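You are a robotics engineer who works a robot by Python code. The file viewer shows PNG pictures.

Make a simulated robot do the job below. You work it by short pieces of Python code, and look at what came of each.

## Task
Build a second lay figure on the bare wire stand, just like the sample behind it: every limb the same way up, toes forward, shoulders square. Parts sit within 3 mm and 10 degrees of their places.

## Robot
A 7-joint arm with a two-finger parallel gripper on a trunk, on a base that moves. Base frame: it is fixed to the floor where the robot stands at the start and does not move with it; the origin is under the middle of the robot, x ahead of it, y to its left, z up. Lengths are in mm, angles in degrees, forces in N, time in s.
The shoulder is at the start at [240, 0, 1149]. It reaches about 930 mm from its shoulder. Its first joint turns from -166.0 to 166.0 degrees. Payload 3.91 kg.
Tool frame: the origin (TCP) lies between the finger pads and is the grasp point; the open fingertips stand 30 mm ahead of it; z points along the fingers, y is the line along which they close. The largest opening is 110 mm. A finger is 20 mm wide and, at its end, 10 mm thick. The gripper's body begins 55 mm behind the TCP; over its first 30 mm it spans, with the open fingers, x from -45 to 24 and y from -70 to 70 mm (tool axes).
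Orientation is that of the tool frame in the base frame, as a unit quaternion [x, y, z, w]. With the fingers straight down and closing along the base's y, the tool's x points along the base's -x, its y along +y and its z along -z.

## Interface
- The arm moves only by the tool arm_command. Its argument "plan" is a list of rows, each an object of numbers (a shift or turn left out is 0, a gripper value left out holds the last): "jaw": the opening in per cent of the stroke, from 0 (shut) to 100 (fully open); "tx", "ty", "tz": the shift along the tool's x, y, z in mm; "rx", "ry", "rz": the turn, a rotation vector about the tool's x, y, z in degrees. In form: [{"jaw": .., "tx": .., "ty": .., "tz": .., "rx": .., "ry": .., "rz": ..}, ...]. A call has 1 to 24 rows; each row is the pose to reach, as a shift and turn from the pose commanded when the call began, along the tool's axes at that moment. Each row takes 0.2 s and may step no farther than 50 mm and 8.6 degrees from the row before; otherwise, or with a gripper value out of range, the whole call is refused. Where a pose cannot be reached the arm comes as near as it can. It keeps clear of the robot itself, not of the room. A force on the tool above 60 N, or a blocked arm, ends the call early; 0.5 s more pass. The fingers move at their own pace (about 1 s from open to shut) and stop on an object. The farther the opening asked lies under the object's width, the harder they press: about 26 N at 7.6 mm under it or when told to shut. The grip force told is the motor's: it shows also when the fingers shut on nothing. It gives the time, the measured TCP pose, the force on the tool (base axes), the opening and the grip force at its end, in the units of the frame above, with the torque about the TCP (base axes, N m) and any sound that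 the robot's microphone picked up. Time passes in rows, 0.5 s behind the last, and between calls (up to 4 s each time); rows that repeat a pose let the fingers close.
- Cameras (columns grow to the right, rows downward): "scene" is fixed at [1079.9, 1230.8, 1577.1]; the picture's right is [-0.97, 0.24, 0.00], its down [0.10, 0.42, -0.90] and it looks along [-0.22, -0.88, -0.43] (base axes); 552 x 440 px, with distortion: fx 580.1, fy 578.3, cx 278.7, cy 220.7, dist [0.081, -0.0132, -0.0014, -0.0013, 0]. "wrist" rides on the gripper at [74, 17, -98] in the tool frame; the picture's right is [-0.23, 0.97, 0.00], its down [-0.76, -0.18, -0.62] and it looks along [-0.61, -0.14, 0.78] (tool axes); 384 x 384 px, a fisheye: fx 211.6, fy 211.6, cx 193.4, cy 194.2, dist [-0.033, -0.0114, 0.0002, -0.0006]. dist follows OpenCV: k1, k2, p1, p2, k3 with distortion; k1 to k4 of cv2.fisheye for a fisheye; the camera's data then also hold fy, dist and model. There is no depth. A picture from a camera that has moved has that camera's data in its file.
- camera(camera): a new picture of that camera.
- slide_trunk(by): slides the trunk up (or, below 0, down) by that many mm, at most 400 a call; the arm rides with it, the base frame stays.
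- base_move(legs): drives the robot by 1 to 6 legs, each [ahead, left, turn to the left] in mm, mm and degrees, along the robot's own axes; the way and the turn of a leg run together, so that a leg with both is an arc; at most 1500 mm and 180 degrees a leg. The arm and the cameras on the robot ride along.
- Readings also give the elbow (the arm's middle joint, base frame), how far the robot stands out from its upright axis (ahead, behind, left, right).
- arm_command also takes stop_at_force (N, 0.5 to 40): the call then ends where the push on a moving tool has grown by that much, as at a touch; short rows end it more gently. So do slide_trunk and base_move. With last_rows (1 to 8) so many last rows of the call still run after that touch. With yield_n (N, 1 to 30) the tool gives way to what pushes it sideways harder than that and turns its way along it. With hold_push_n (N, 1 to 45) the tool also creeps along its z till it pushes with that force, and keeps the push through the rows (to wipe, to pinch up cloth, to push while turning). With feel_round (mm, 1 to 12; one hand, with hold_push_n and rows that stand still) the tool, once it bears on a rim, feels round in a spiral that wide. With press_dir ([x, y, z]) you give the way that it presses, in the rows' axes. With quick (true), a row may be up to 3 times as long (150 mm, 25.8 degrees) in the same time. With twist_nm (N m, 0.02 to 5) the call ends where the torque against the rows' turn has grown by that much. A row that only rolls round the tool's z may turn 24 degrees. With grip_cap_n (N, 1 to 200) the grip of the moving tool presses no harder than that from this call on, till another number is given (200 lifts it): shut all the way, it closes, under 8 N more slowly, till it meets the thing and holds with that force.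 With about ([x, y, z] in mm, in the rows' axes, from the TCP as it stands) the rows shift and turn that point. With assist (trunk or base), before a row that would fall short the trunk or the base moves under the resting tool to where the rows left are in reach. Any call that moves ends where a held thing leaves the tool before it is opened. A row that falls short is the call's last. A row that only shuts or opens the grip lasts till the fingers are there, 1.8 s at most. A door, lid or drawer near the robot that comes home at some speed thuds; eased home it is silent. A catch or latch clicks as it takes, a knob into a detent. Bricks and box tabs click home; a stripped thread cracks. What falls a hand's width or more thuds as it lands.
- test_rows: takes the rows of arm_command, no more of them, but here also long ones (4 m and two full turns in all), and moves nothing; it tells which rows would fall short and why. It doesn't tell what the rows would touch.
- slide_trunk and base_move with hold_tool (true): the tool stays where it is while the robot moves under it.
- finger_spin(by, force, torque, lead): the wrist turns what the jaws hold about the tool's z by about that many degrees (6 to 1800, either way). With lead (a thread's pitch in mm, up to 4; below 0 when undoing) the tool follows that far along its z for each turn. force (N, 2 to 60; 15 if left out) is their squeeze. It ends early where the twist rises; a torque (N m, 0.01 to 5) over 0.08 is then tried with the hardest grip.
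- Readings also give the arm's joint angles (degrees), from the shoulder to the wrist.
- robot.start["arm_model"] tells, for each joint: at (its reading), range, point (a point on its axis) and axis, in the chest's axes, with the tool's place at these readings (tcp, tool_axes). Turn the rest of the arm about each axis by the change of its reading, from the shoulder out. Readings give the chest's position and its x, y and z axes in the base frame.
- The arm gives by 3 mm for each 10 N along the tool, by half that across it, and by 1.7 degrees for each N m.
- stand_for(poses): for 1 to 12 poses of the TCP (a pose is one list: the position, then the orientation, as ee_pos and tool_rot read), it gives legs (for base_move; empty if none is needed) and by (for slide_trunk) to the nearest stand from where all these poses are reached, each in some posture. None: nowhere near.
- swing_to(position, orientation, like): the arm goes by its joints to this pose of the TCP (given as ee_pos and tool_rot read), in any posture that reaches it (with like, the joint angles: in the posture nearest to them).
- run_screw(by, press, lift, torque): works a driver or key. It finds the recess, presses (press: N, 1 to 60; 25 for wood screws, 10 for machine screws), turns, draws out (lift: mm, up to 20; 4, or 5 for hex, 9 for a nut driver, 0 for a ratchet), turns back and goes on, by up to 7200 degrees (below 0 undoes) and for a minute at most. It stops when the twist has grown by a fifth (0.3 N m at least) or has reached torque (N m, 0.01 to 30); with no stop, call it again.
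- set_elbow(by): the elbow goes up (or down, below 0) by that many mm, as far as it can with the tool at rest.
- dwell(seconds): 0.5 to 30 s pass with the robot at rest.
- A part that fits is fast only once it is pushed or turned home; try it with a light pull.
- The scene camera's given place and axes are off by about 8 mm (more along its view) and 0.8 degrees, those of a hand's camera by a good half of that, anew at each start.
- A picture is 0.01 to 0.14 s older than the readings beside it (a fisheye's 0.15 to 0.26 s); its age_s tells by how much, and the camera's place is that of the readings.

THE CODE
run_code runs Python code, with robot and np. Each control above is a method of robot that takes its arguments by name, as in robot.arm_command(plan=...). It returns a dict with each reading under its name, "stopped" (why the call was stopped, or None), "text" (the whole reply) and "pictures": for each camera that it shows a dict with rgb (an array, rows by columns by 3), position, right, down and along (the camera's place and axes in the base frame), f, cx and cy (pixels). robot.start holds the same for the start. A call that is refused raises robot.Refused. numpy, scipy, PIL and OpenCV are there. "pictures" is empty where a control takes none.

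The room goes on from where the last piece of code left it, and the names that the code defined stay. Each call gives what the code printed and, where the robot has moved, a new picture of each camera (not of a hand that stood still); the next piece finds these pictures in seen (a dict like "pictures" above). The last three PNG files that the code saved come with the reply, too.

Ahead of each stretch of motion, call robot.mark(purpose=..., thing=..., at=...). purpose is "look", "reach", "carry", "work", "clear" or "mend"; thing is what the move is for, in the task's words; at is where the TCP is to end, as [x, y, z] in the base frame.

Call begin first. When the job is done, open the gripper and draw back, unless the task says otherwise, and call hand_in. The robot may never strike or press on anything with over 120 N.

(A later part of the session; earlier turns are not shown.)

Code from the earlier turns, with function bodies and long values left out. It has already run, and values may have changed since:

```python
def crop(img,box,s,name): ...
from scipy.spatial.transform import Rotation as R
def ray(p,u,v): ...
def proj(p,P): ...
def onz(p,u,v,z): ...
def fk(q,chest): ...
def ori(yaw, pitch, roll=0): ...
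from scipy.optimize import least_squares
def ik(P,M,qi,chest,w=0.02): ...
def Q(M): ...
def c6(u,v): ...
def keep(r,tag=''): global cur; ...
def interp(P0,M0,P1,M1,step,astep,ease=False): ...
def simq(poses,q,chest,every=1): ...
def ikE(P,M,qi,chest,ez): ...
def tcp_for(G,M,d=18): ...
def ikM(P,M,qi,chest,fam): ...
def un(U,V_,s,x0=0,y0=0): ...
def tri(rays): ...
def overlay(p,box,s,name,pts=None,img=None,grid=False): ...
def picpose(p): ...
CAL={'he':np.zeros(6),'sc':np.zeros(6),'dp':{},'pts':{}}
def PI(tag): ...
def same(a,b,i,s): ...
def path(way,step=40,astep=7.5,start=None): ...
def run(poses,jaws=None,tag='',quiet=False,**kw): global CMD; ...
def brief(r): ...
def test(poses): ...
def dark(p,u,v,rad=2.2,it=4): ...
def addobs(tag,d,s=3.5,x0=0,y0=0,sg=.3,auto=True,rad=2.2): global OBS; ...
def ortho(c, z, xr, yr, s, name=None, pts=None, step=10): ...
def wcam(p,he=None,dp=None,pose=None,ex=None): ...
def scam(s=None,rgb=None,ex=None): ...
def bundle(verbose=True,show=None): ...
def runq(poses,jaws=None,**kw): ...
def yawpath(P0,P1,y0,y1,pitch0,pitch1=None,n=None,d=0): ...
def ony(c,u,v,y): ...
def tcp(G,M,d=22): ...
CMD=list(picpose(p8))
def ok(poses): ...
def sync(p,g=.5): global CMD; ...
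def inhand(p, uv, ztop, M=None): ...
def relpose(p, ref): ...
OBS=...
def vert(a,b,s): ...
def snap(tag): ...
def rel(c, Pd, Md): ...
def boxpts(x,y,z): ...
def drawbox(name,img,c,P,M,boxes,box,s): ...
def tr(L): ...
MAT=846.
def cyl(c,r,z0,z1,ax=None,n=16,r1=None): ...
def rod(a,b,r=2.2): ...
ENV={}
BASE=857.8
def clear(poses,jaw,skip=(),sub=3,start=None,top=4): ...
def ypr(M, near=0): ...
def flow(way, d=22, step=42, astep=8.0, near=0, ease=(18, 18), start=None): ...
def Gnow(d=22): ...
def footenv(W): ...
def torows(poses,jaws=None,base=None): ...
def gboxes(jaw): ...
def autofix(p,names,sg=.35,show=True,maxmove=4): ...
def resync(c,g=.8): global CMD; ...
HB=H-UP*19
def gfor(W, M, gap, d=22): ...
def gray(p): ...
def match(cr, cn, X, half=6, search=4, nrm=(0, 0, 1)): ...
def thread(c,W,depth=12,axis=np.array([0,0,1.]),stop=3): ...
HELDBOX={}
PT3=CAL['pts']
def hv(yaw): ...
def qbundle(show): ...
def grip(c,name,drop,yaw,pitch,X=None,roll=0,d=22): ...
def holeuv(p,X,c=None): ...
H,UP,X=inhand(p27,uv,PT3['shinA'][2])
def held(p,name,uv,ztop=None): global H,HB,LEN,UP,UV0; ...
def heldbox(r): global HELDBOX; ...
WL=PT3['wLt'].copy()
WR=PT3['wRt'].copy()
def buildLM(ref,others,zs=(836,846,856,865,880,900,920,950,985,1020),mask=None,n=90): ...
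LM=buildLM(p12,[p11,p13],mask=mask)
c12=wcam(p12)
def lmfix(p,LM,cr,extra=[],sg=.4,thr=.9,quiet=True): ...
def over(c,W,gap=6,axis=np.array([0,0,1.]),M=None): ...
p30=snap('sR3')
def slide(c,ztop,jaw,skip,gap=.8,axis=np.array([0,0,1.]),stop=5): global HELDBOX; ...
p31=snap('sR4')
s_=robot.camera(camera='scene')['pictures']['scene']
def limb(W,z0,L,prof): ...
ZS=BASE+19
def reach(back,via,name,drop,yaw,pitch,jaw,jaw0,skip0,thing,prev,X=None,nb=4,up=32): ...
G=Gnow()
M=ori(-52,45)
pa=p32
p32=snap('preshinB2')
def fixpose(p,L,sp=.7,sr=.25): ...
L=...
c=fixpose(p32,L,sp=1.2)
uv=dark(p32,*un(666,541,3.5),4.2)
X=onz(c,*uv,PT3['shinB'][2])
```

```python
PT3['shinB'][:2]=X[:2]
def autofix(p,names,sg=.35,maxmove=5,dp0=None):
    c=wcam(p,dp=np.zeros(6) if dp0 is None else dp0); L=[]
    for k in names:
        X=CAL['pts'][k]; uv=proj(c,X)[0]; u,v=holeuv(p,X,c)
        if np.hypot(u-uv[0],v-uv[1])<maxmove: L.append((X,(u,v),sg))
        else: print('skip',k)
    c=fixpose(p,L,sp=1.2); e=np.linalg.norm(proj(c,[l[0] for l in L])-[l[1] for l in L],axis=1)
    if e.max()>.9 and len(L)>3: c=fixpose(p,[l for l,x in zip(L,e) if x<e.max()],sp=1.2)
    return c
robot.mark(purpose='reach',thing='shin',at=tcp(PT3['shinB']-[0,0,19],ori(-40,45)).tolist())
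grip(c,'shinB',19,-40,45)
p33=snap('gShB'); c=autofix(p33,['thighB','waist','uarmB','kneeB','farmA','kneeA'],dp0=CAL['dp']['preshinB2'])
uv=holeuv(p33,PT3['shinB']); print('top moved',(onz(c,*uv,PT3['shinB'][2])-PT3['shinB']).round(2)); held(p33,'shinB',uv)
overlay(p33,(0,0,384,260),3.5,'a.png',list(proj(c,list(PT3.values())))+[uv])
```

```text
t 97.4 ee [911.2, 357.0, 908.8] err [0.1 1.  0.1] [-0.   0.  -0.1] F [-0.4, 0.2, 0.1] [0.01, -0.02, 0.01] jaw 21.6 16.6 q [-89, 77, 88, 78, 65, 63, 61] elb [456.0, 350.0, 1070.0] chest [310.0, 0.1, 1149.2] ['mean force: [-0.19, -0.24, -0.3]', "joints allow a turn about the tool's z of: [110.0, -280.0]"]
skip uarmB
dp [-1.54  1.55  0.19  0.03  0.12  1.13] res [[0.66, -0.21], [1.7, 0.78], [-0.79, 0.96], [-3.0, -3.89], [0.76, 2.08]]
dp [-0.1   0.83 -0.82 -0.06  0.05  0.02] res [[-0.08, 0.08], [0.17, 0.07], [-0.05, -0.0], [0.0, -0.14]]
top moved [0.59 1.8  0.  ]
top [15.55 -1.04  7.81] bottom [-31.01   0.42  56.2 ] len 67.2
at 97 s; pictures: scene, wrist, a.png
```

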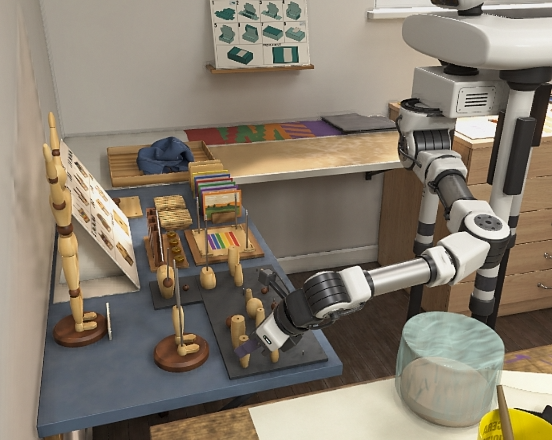

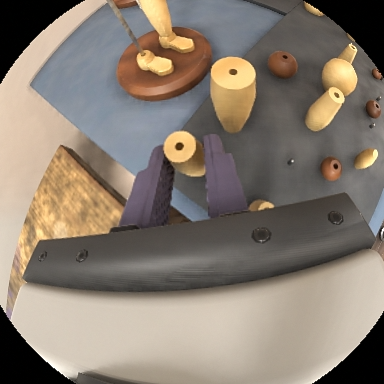

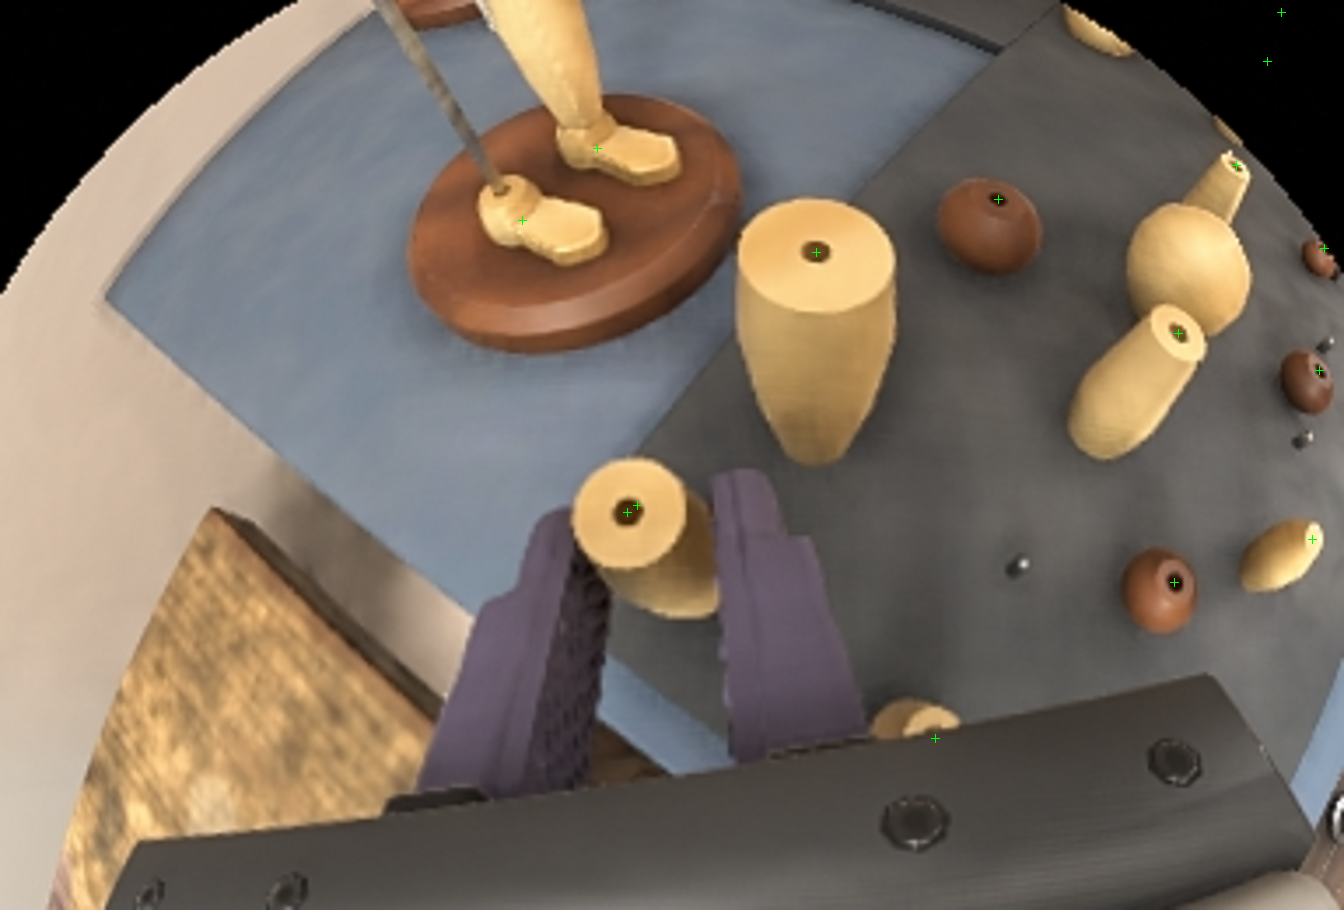

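```python
def upright(M,axis=np.array([0,0,1.])):
    a=M@(H-HB); a/=np.linalg.norm(a); v=np.cross(a,axis); return R.from_rotvec(v/np.linalg.norm(v)*np.arcsin(np.linalg.norm(v))).as_matrix()@M
def carry(via,W,yaw,pitch,gap,jaw,thing,down,skip=(),lift=22,axis=np.array([0,0,1.]),M=None,near=0,d=22):
    M=upright(ori(yaw,pitch),axis) if M is None else M; Ge=W+axis*gap-M@HB+M[:,2]*d; G=Gnow(d); y0=ypr(CMD[1],near); y1=ypr(M,yaw)
    ps=flow([(G+[0,0,lift],*y0)]+via+[(Ge+[0,0,6]-hv(yaw)*14,*y1),(Ge,*y1)],ease=(9,9),near=near,d=d)
    if clear(ps,jaw,skip=skip)>0 and ok(ps+[(ps[-1][0]-axis*down,M)]):
        robot.mark(purpose='carry',thing=thing,at=(ps[-1][0]-axis*down).tolist()); run(ps); return True
    return False
HB[1]=0.6; heldbox(12); ENV.pop('shinB'); resync(c); PT3.pop('shinB'); G=Gnow()
if carry([(G+[8,0,90],-42,45),((985,325,1095),-50,45)],WL,-52,45,8,22,'shin',178):
    p34=snap('sL1'); uv=dark(p34,*UV0,5.5); print('hole shift',np.array(uv)-UV0)
    overlay(p34,(0,0,384,260),3.5,'a.png',list(proj(wcam(p34),list(PT3.values())+LM)))
    overlay(p34,(150,95,260,195),9,'b.png',list(proj(wcam(p34),[WL,WR]))+[uv])
    s_=robot.camera(camera='scene')['pictures']['scene']; c=wcam(p34); overlay(s_,(150,215,210,285),13,'c.png',proj(scam(),[c['P']+c['M']@H,c['P']+c['M']@HB,WL,WR]))
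```

```text
resync [-0.15  0.9  -0.85] [-0.11  0.1  -0.12]
clear [('wL', (1.3, 'held0', 0.97)), ('thighB', (13.5, 'fL', 0.13)), ('farmB', (19.4, 'gL', 0.0)), ('wR', (22.2, 'held0', 0.97))]
t 99.9 ee [1026.9, 301.1, 1118.0] err [ 0.9 -0.4  1.3] [-0.2  0.3 -0. ] F [0.4, -0.4, 0.4] [-0.02, 0.05, 0.0] jaw 21.6 16.1 q [-64, 95, 77, 52, 56, 82, 63] elb [602.0, 303.0, 1186.0] chest [310.0, 0.1, 1149.2] ["joints allow a turn about the tool's z of: [110.0, -260.0]"]
hole shift [ 0.31742559 -0.14958115]
at 100 s; pictures: scene, wrist, a.png, b.png, c.png
```

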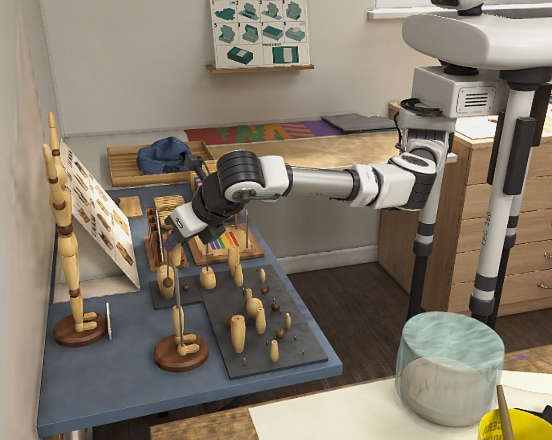

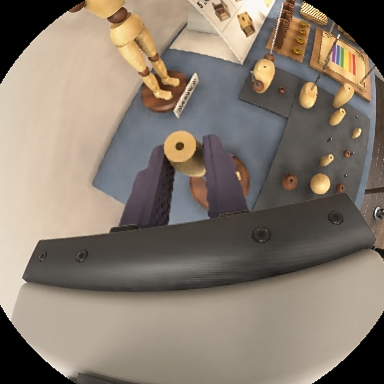

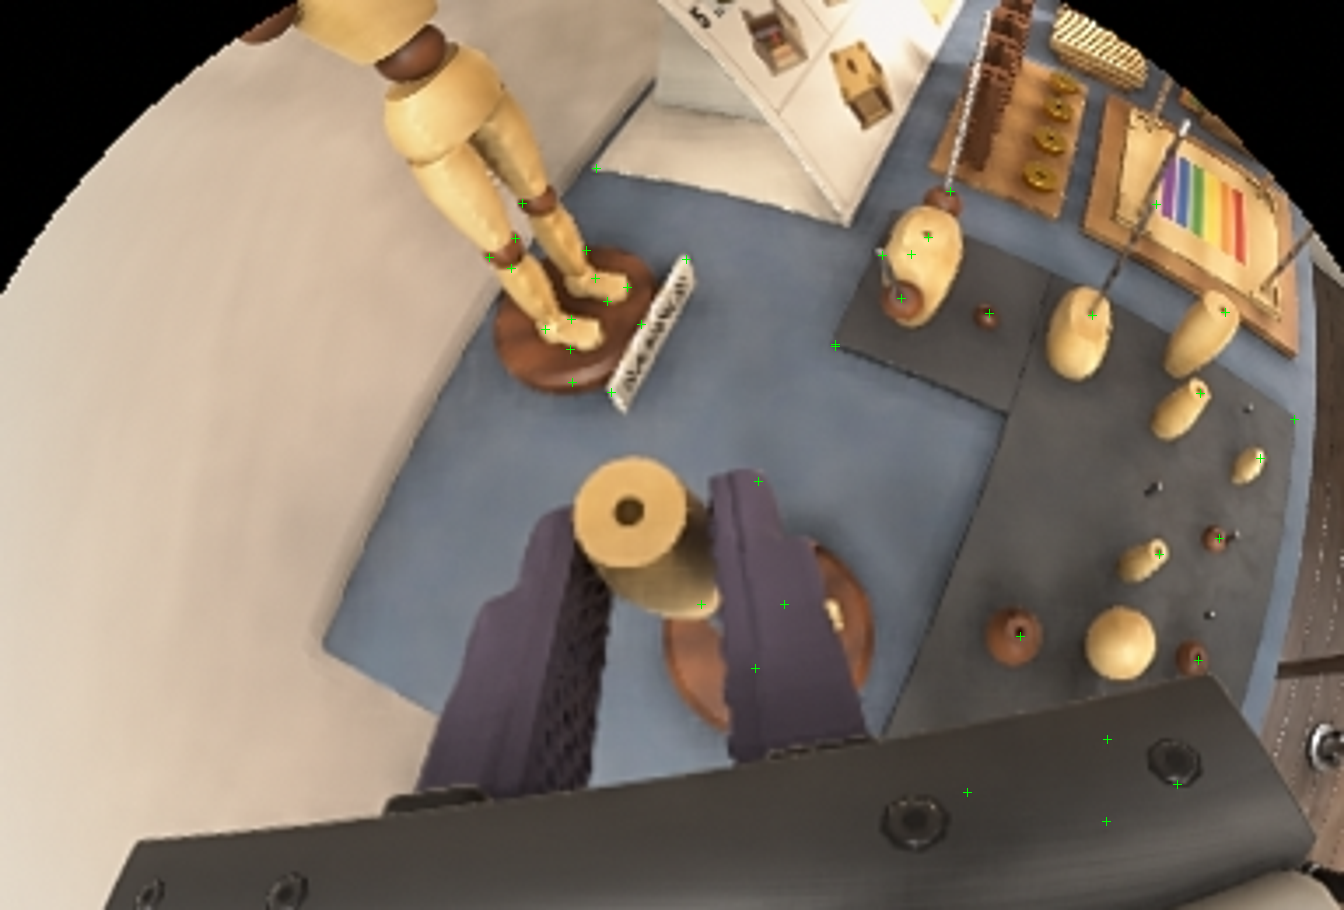

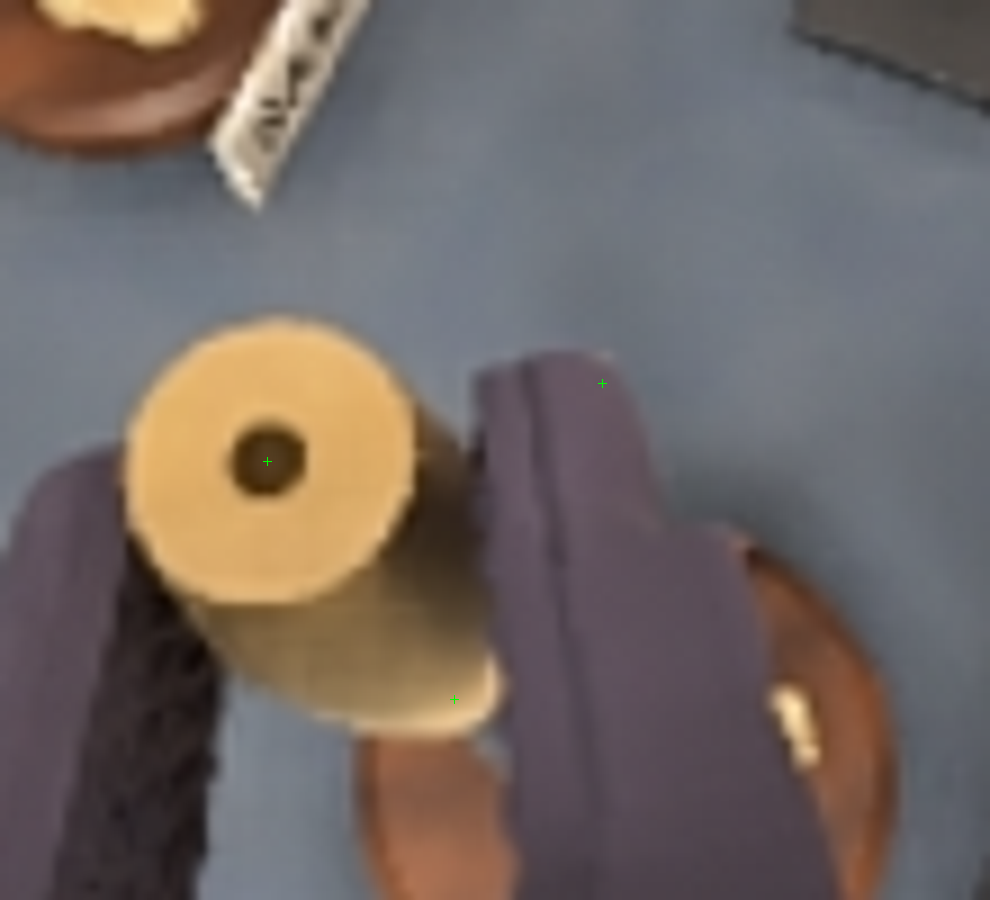

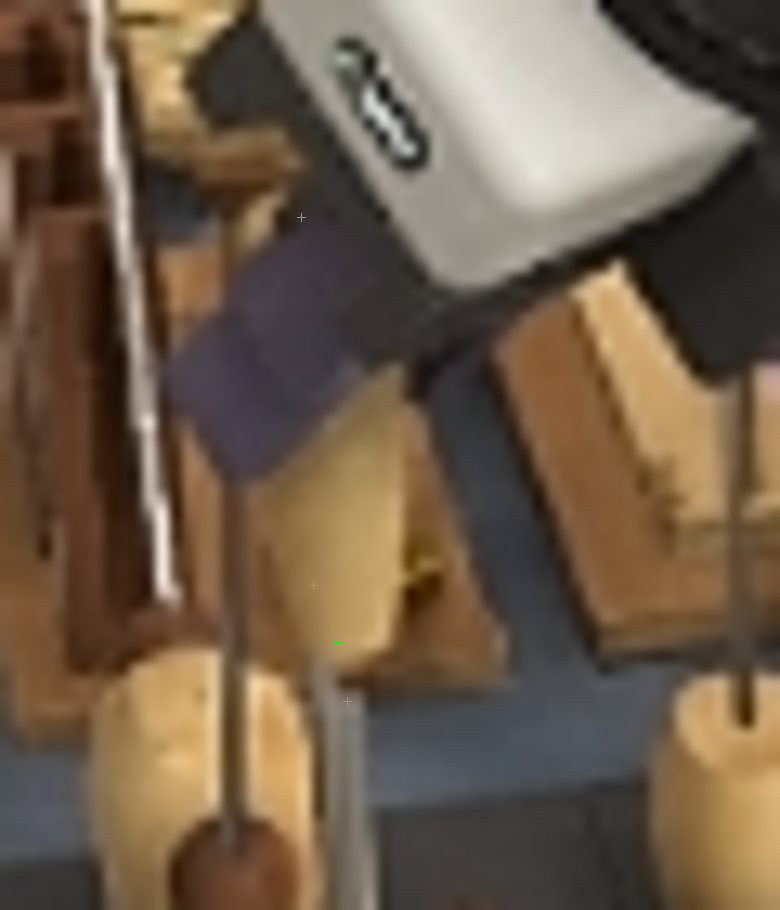

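```python
cn=wcam(p34,dp=np.zeros(6))
ex=[(PT3[k],holeuv(p34,PT3[k],cn),.4) for k in ('waist','kneeA','elbA','farmA','uarmA','thighA','elbB','chest_h')]
c=lmfix(p34,LM,c12,extra=ex,thr=.88)
def zonline(c,uv,xy):
    o_,d_=ray(c,*uv); t=((np.array(xy)-o_[:2])@d_[:2])/(d_[:2]@d_[:2]); X=o_+t*d_; return X[2].round(1),np.linalg.norm(X[:2]-xy).round(1)
print('spine top',zonline(c,un(1186,126,3.5),PT3['spine_b'][:2]),[zonline(scam(),un(397,v,6,140,200),PT3['spine_b'][:2]) for v in (95,125,170)])
overlay(p34,(295,15,365,105),10,'a.png'); overlay(s_,(190,195,230,280),11,'b.png')
print('axis',(c['M']@(H-HB)/LEN).round(4))
r=thread(c,WL,12)
p35=snap('sL2'); print('hole shift',np.array(dark(p35,*UV0,5.5))-UV0)
```

```text
lm 19 rms 0.61 dp [-1.73  0.54 -0.74  0.08  0.01 -0.01] vs cmd [-0.66 -0.51  0.37]
spine top (np.float64(1049.1), np.float64(2.0)) [(np.float64(1026.7), np.float64(3.2)), (np.float64(1014.0), np.float64(2.6)), (np.float64(994.8), np.float64(1.7))]
axis [0.0056 0.0014 1.0002]
lateral [1.02 0.61 0.  ] gap 8.3
t 101.8 ee [1027.8, 302.1, 1097.0] err [ 0.8 -0.   0.6] [-0.2  0.3 -0. ] F [-0.1, -0.8, 0.2] [-0.02, 0.01, 0.02] jaw 21.6 16.1 q [-64, 93, 78, 53, 57, 80, 63] elb [599.0, 307.0, 1175.0] chest [310.0, 0.1, 1149.2] ["joints allow a turn about the tool's z of: [110.0, -260.0]"]
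hole shift [ 0.27896996 -0.34136705]
at 102 s; pictures: scene, wrist, a.png, b.png
```

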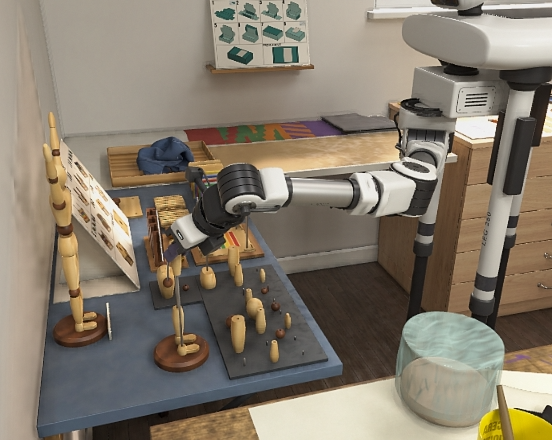

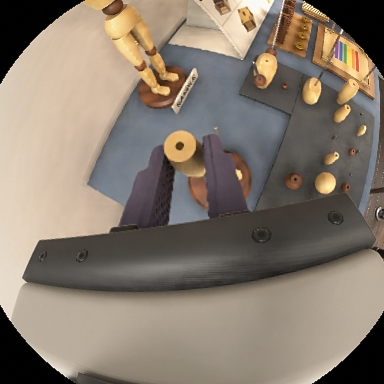

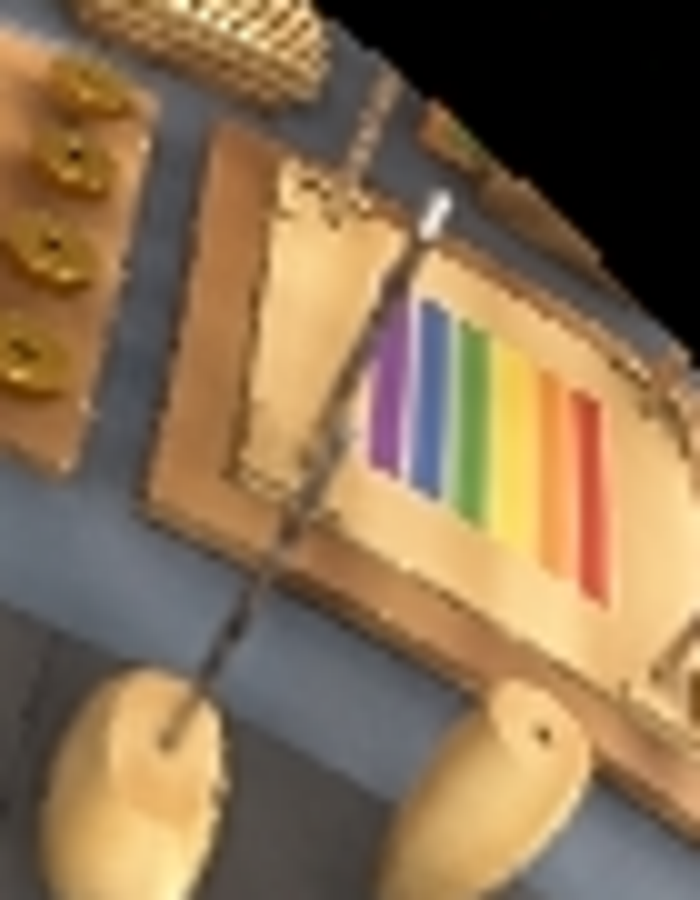

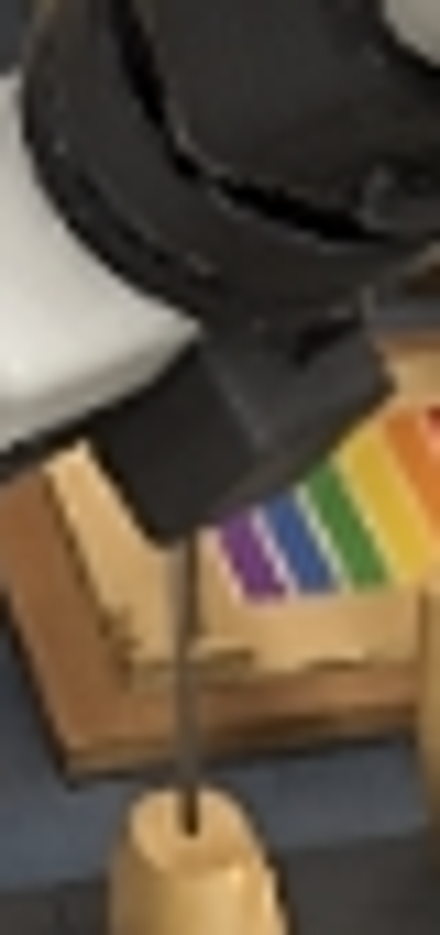

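```python
c35=lmfix(p35,LM,c12,extra=[(PT3[k],holeuv(p35,PT3[k],wcam(p35,dp=CAL['dp']['sL1'])),.4) for k in ('waist','kneeA','elbA','farmA','uarmA','thighA','elbB','chest_h')],thr=.88); print(c35['P']+c35['M']@HB)
r=slide(c35,ZS,22,('wL',))
p36=snap('sL3'); print(wcam(p36)['P']+wcam(p36)['M']@HB)
s_=robot.camera(camera='scene')['pictures']['scene']; overlay(s_,(145,290,225,375),10,'b.png')
```

```text
lm 18 rms 0.82 dp [-1.87 -0.86 -0.36  0.15 -0.37 -0.08] vs cmd [-1.32 -0.99  0.12]
[1036.74347008  288.5791428  1034.56488905]
clear [('shinR', (6.9, 'fL', 0.95)), ('wR', (15.8, 'fL', 0.88)), ('footL', (34.2, 'fL', 0.98)), ('footR', (40.7, 'fL', 0.98))]
t 108.8 ee [1027.6, 301.3, 939.7] err [ 0.6 -0.8  0.2] [-0.2  0.3 -0. ] F [-0.6, 0.0, 0.3] [-0.02, 0.04, -0.02] jaw 21.6 16.8 q [-65, 80, 82, 54, 62, 72, 71] elb [591.0, 307.0, 1092.0] chest [310.0, 0.1, 1149.2] ["joints allow a turn about the tool's z of: [100.0, -270.0]"]
[1038.26825645  288.42907169  878.29226042]
at 109 s; pictures: scene, wrist, b.png
```

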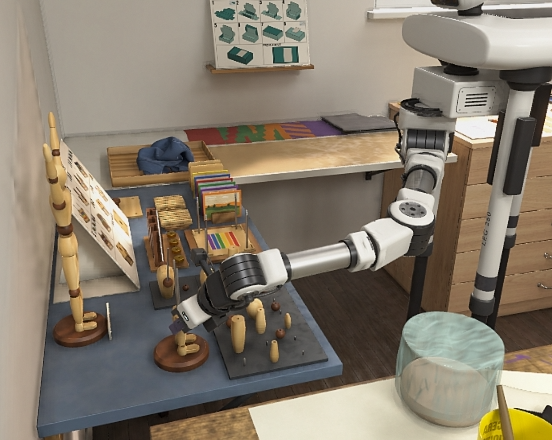

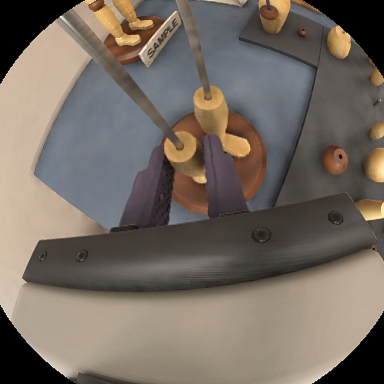

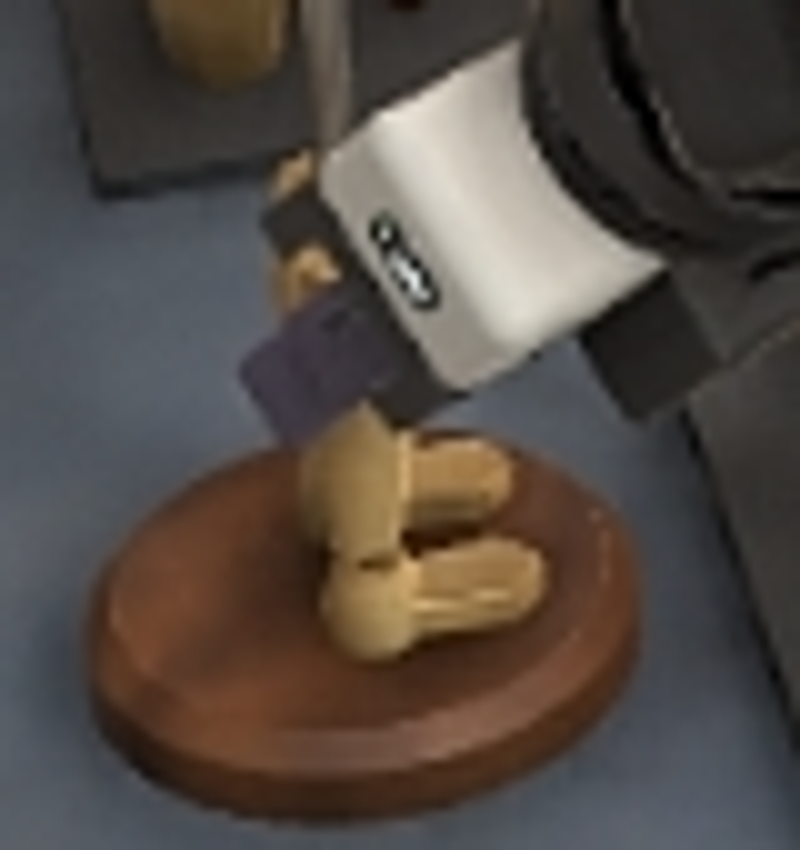

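```python
ENV['shinL']=limb(WL,ZS,67.5,[6.5,9,11,11.5,9.5])
ENV['pins']=np.vstack([cyl(c_,2,MAT,856,n=6) for c_ in [(807,288),(804,338),(866,292),(793.6,310.6),(813.5,188),(816.5,138),(824,-10),(929.8,109.6),(878.5,91.5),(923.7,345)]]+[cyl((819,87),2,MAT,864,n=6)])
def ballG(name,M,off=(4.5,0,-2.8)):
    T=PT3[name]; return np.array([T[0],T[1],(T[2]+MAT)/2])+M@np.array(off)
def scan(Gf,yaws,pitch,jaw,skip):
    for yw in yaws:
        M=ori(yw,pitch); G_=Gf(M); print(yw,end=' '); clear([(tcp(G_,M),M)],jaw,skip=skip,start=(tcp(G_+[0,0,30],M),M),top=3)
scan(lambda M:ballG('kneeB',M),(-60,-40,-20,0,15),55,29,('kneeB',))
scan(lambda M:ballG('kneeA',M),(-40,-20,0,15),55,29,('kneeA',))
```

```text
-60 clear [('handB', (5.8, 'fL', 0.33)), ('pins', (11.2, 'fR', 0.67)), ('uarmB', (18.0, 'fR', 0.0))]
-40 clear [('handB', (2.0, 'gL', 0.67)), ('pins', (9.4, 'fR', 0.67)), ('uarmB', (23.7, 'fL', 0.0))]
-20 clear [('handB', (-0.5, 'gL', 0.67)), ('pins', (8.6, 'fR', 0.67)), ('uarmB', (17.7, 'fL', 0.0))]
0 clear [('handB', (-4.1, 'gL', 0.67)), ('uarmB', (10.5, 'fL', 0.0)), ('pins', (14.7, 'gR', 0.67))]
15 clear [('handB', (0.4, 'gL', 0.67)), ('uarmB', (7.3, 'fL', 0.0)), ('pins', (10.8, 'fR', 0.67))]
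-40 clear [('pins', (3.9, 'fL', 0.67)), ('head', (8.5, 'fR', 0.0)), ('handB', (18.9, 'gR', 0.67))]
-20 clear [('pins', (3.0, 'fR', 0.67)), ('head', (10.9, 'fR', 0.0)), ('handB', (20.4, 'gR', 0.67))]
0 clear [('pins', (-1.9, 'fR', 0.67)), ('head', (17.7, 'fR', 0.0)), ('handB', (27.0, 'gR', 0.67))]
15 clear [('pins', (-4.4, 'fR', 0.67)), ('head', (22.3, 'fR', 0.0)), ('farmA', (26.6, 'fL', 0.33))]
at 109 s; pictures: none, as the robot has not moved
```

```python
G=Gnow(); y0=ypr(CMD[1]); M=ori(-65,55); Gb=ballG('kneeB',M)
p37=reach([(G-hv(y0[0])*8+[0,0,8],*y0),(G-hv(y0[0])*35+[0,0,32],*y0)],[((900,315,965),-60,50)],'kneeB',0,-65,55,29,27,('wL','shinL'),'knee ball','shin',X=Gb,up=30)
```

```text
clear [('shinR', (10.2, 'fL', 0.0)), ('wR', (19.3, 'fL', 0.0)), ('thighB', (26.4, 'fL', 0.83)), ('footL', (37.8, 'fL', 0.0))]
clear [('kneeB', (4.0, 'fR', 0.94)), ('handB', (5.5, 'fL', 0.94)), ('pins', (10.8, 'fR', 0.94)), ('uarmB', (16.4, 'fR', 0.94))]
t 111.8 ee [827.2, 289.1, 907.9] err [ 0.6  0.5 -0.2] [ 0.1 -0.   0.4] F [0.7, -0.3, -0.1] [-0.01, 0.02, -0.01] jaw 28.7 0.1 q [-94, 80, 91, 94, 67, 76, 70] elb [414.0, 358.0, 1090.0] chest [310.4, 0.2, 1146.5] ["joints allow a turn about the tool's z of: [100.0, -250.0]"]
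at 112 s; pictures: scene, wrist, a.png
```

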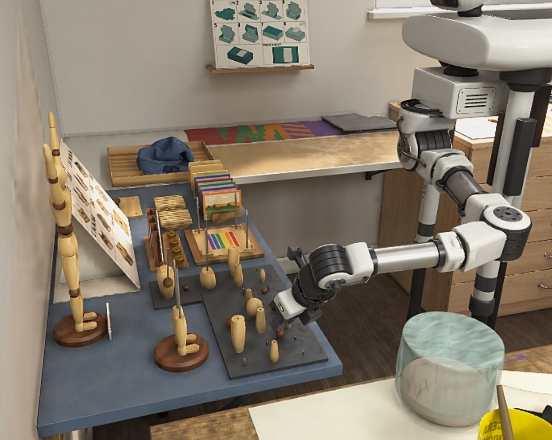

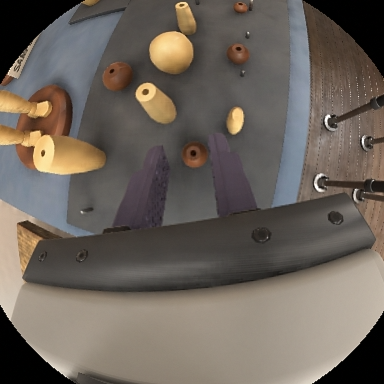

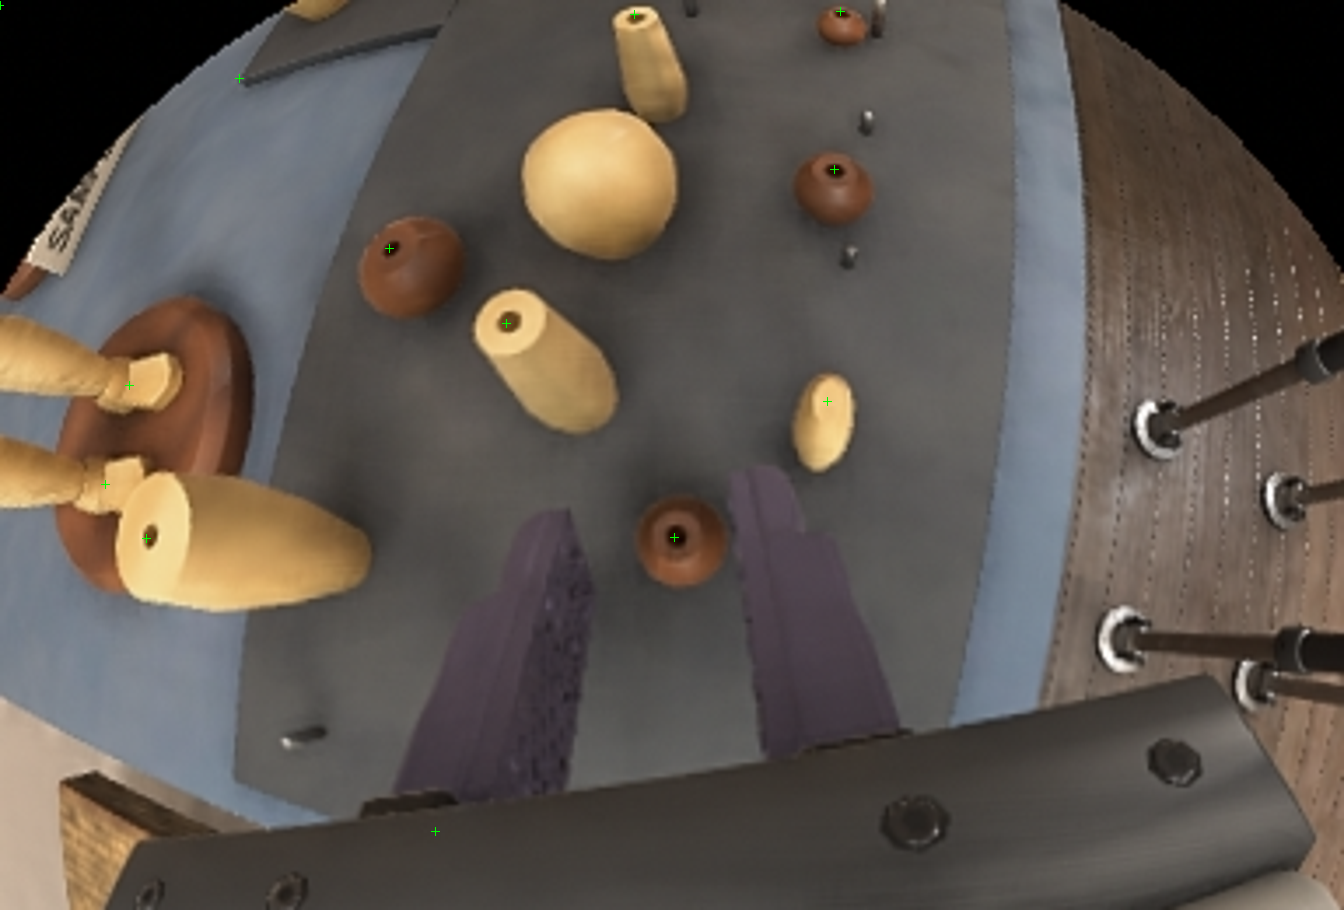

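```python
YC=-.35
def grip(c,Gp,yaw,pitch,roll=0,d=22,stop=None):
    M=ori(yaw,pitch,roll); Pc,Mc=rel(c,tcp(Gp,M,d)-M[:,1]*YC,M)
    ps=path([(Pc+[0,0,5],Mc,14),(Pc,Mc)])
    if stop: run(ps[:-1],quiet=True); r=run(ps[-1:],quiet=True,stop_at_force=stop)
    else: r=run(ps,quiet=True)
    if r['stopped']: return r
    return run([tuple(CMD)],jaws=0)
def seen_top(p,name,c):
    uv=holeuv(p,PT3[name],c); X=onz(c,*uv,PT3[name][2]); print(name,'seen',(X-PT3[name]).round(2)); PT3[name][:2]=X[:2]
c=autofix(p37,['thighB','waist','uarmB','kneeB','kneeA']); seen_top(p37,'kneeB',c)
grip(c,ballG('kneeB',ori(-65,55)),-65,55,stop=5)
def aftergrip(name,marks,r_):
    global c,pg
    pg=snap('g'+name); c=autofix(pg,marks); uv=holeuv(pg,PT3[name]); print('top moved',(onz(c,*uv,PT3[name][2])-PT3[name]).round(2)); held(pg,name,uv); heldbox(r_); ENV.pop(name); resync(c)
    print('lowest corner',(c['P']+c['M']@[-10,0,28.6]).round(1)); overlay(pg,(130,90,250,210),7,'a.png',[uv]); PT3.pop(name)
aftergrip('kneeB',['thighB','waist','uarmB','kneeA'],10)
```

```text
dp [ 0.18  0.6   0.6  -0.08 -0.05 -0.07] res [[-0.12, -0.09], [0.0, -0.05], [0.09, 0.32], [-0.06, -0.06], [0.06, -0.16]]
kneeB seen [-0.07  0.04  0.  ]
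t 115.0 ee [829.0, 280.8, 878.4] err [-0.1 -0.3  0.6] [ 0.2 -0.1 -0.1] F [-0.7, 0.5, -0.2] [-0.01, 0.0, -0.03] jaw 19.5 14.7 q [-94, 78, 94, 93, 69, 74, 71] elb [420.0, 353.0, 1069.0] chest [310.5, 0.2, 1146.5] ['mean force: [0.38, -0.15, 0.34]', "joints allow a turn about the tool's z of: [100.0, -290.0]"]
dp [-0.01  0.28 -0.87 -0.04  0.03 -0.02] res [[-0.06, -0.23], [-0.1, 0.06], [0.14, 0.36], [0.01, -0.25]]
top moved [-1.32  0.01  0.  ]
top [ 1.01  0.37 16.11] bottom [-9.26 -0.45 31.48] len 18.5
resync [ 0.16  0.02 -0.69] [ 0.06 -0.05 -0.15]
lowest corner [832.7 273.7 847.9]
at 115 s; pictures: scene, wrist, a.png
```

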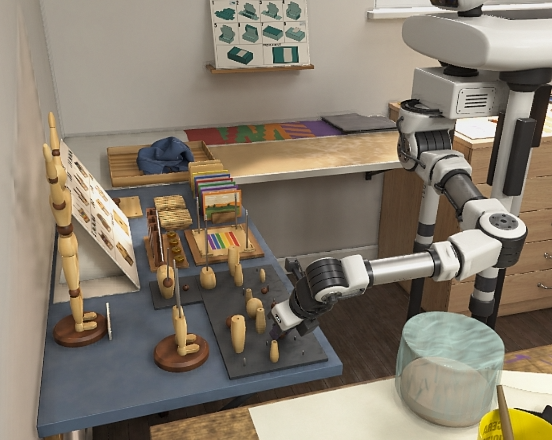

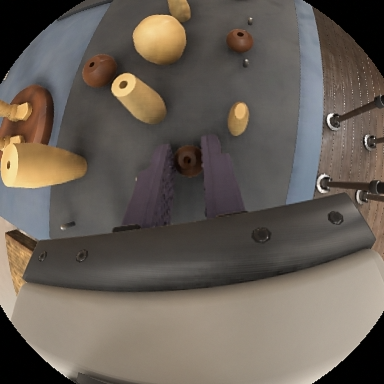

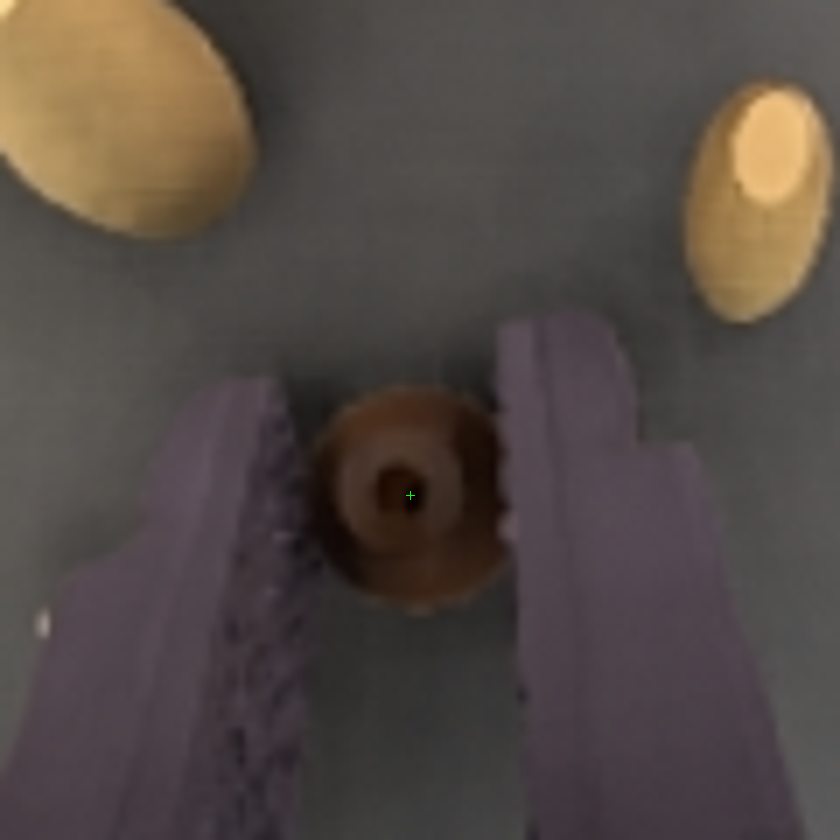

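```python
def reheld(uv,ztop,ball=False):
    global H,HB,UV0
    c_=wcam(pg); H,UP_,X=inhand(pg,uv,ztop); UV0=np.array(uv)
    if ball: HB=H-UP_*LEN
    print(H.round(2),HB.round(2))
reheld(un(401,490,7,130,90),MAT+LEN,True); heldbox(10); G=Gnow()
MARK=['waist','kneeA','elbA','farmA','uarmA','thighA','elbB','chest_h']
def standfix(p,extra=[]):
    cn=wcam(p,dp=np.zeros(6)); ex=list(extra)
    for k in MARK:
        if k not in PT3: continue
        u,v=proj(cn,PT3[k])[0]
        if 6<u<377 and 6<v<185 and np.hypot(u-193,v-194)<212 and not(130<u<250 and v>125): ex.append((PT3[k],holeuv(p,PT3[k],cn),.45))
    return lmfix(p,LM,c12,extra=ex,thr=.88)
if carry([(G+[15,12,85],-58,55),((965,300,1062),-35,55)],WL,-25,55,7,20,'knee ball',110):
    p38=snap('kL1'); c=standfix(p38)
    overlay(p38,(150,95,270,195),8,'b.png',list(proj(c,[WL,WR]))+[UV0])
```

```text
[ 1.54 -0.33 16.48] [-9.05 -0.32 31.63]
clear [('wL', (1.5, 'held0', 0.97)), ('handB', (8.6, 'fL', 0.03)), ('pins', (15.6, 'fL', 0.0)), ('uarmB', (16.5, 'fR', 0.0))]
t 118.1 ee [1026.9, 293.8, 1085.4] err [-0.2  0.6  0.5] [-0.1 -0.1 -0.1] F [-0.4, -0.7, 0.1] [0.01, 0.05, 0.04] jaw 19.5 15.0 q [-70, 99, 86, 72, 69, 65, 25] elb [563.0, 323.0, 1206.0] chest [310.5, 0.2, 1146.5] ["joints allow a turn about the tool's z of: [150.0, -220.0]"]
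lm 16 rms 0.44 dp [-0.74 -0.95 -1.04  0.06 -0.1   0.1 ] vs cmd [-0.74 -0.93 -0.25]
at 118 s; pictures: scene, wrist, b.png
```

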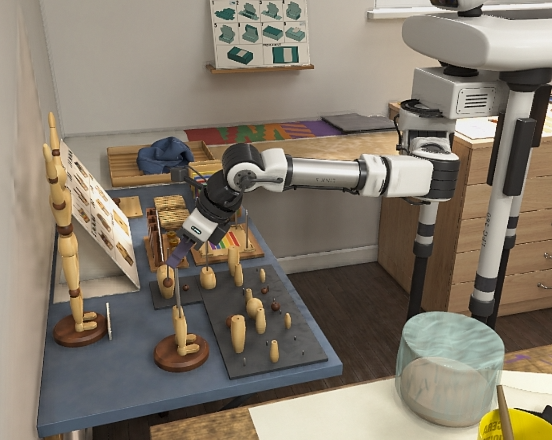

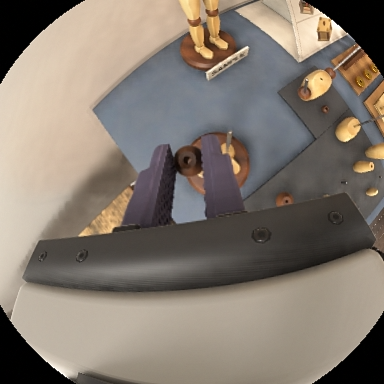

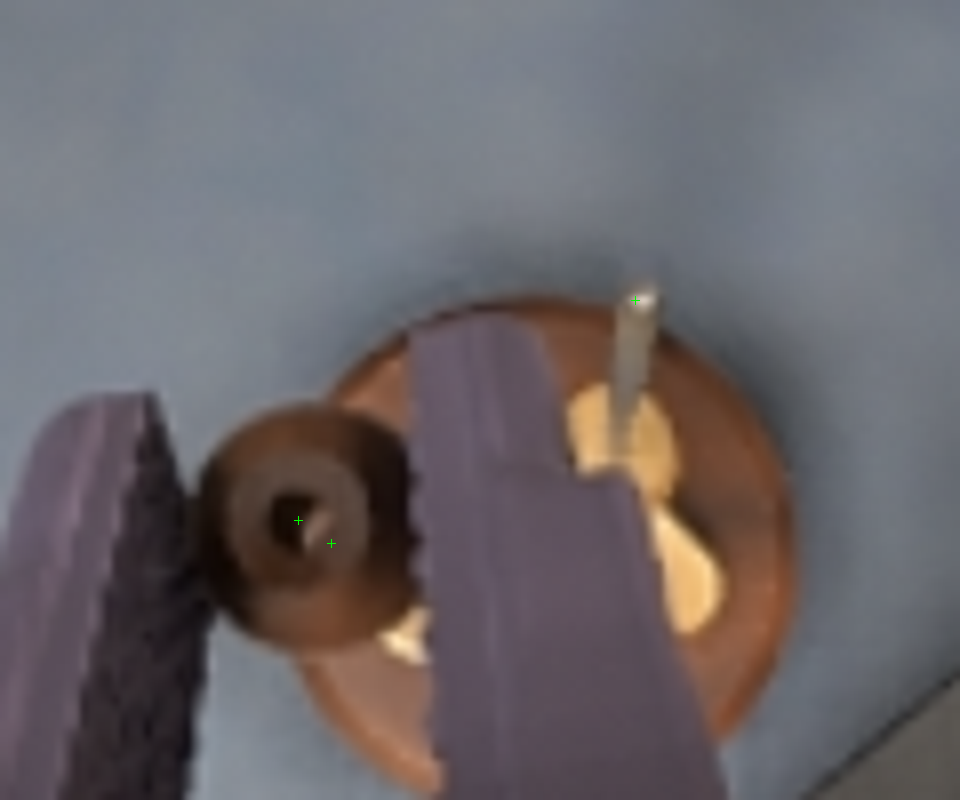

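```python
c=standfix(p38,[(WR,un(640,300,8,150,95),.25)])
ZK=ZS+67.3
r=thread(c,WL,14)
if not r['stopped']:
    p39=snap('kL2'); c=standfix(p39); overlay(p39,(150,95,270,195),8,'a.png',list(proj(c,[WL,WR]))+[UV0]); print(c['P']+c['M']@HB)
```

```text
lm 17 rms 0.44 dp [-0.42 -0.56 -1.11  0.01 -0.06  0.05] vs cmd [-0.43 -0.55 -0.31]
lateral [0.34 0.6  0.  ] gap 6.7
t 120.7 ee [1026.9, 294.4, 1065.2] err [-0.6  0.6  1.1] [-0.1 -0.1  0. ] F [0.7, 0.3, -0.6] [-0.03, 0.02, 0.0] jaw 19.5 15.2 q [-71, 97, 87, 73, 70, 63, 25] elb [563.0, 326.0, 1195.0] chest [310.5, 0.2, 1146.5] ["joints allow a turn about the tool's z of: [150.0, -220.0]"]
lm 11 rms 0.28 dp [-0.44 -0.59 -0.56  0.11 -0.03 -0.03] vs cmd [-0.19 -0.42  0.41]
[1037.17307179  289.19049314 1033.4535768 ]
at 121 s; pictures: scene, wrist, a.png
```

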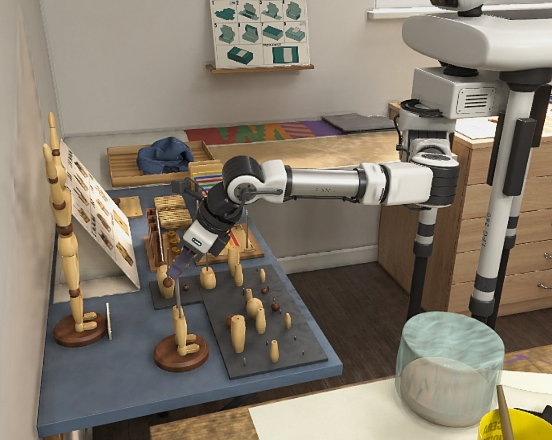

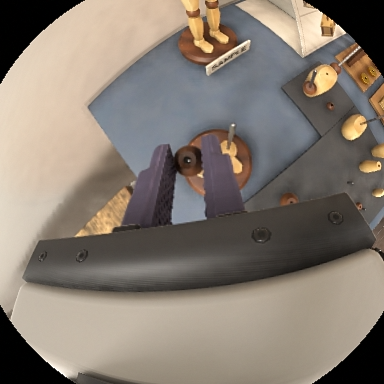

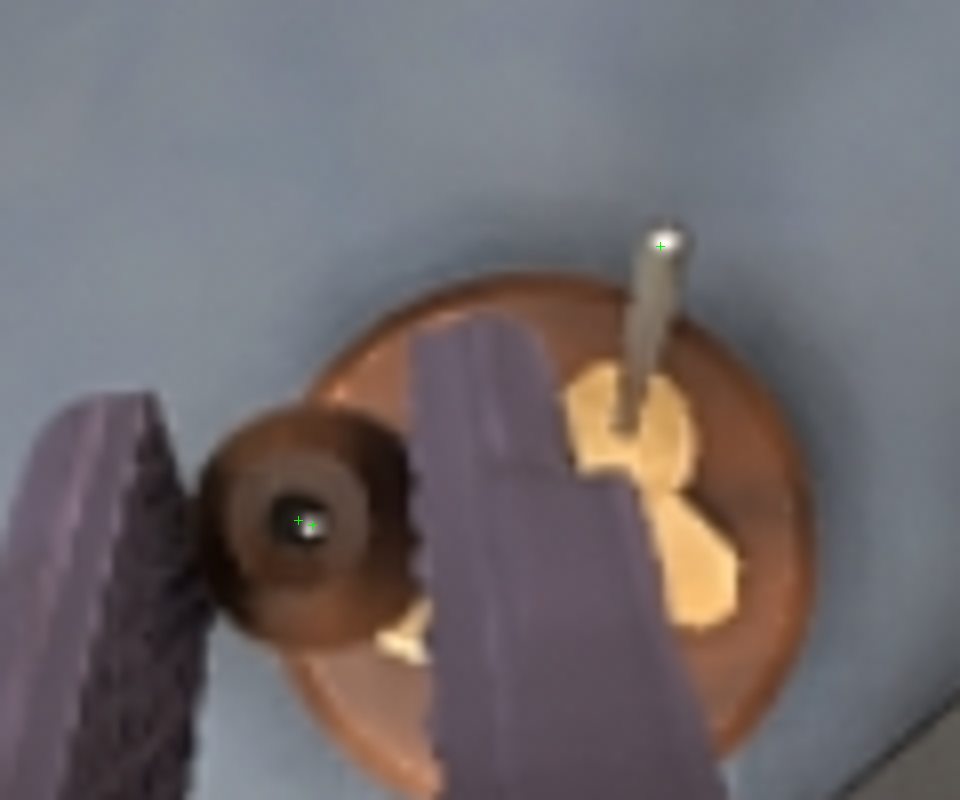

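```python
r=slide(c,ZK,20,())
p40=snap('kL3'); overlay(p40,(110,60,280,210),5,'b.png')
if r and not r['stopped']:
    ENV['kneeL']=limb(WL,ZK,18.5,[5,9.3,10.3,9.3,5])
    G=Gnow(); y0=ypr(CMD[1]); M=ori(-28,55); Gb=ballG('kneeA',M)
    p41=reach([(G-hv(y0[0])*8+[0,0,8],*y0),(G-hv(y0[0])*38+[0,0,22],*y0)],[((860,205,950),-28,55)],'kneeA',0,-28,55,29,25,('kneeL',),'knee ball','knee ball',X=Gb,up=30)
```

```text
clear [('shinL', (2.0, 'fL', 0.96)), ('wL', (7.3, 'gL', 0.96)), ('shinR', (9.6, 'fL', 0.96)), ('wR', (10.1, 'fL', 0.0))]
t 124.8 ee [1027.8, 293.4, 976.3] err [ 0.3 -0.4  0.7] [-0.1 -0.1  0. ] F [0.3, -0.1, 0.2] [-0.03, -0.03, 0.0] jaw 19.5 14.5 q [-71, 91, 91, 74, 74, 57, 26] elb [559.0, 331.0, 1150.0] chest [310.5, 0.2, 1146.5] ["joints allow a turn about the tool's z of: [140.0, -240.0]"]
clear [('shinL', (6.6, 'fL', 0.0)), ('wR', (9.3, 'fL', 0.0)), ('wL', (9.5, 'fL', 0.17)), ('shinR', (13.7, 'fL', 0.0))]
clear [('pins', (3.6, 'fL', 0.94)), ('kneeA', (3.9, 'fR', 0.89)), ('head', (9.5, 'fR', 0.94)), ('handB', (18.6, 'gR', 0.94))]
t 128.3 ee [804.9, 178.1, 909.9] err [ 0.8 -0.4  1.8] [-0.1 -0.  -0.1] F [0.1, 0.6, 0.2] [-0.01, -0.02, -0.01] jaw 28.9 0.2 q [-102, 94, 104, 128, 94, 42, 2] elb [373.0, 358.0, 1162.0] chest [310.6, 0.3, 1146.7] ["joints allow a turn about the tool's z of: [170.0, -180.0]"]
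at 128 s; pictures: scene, wrist, b.png, a.png
```

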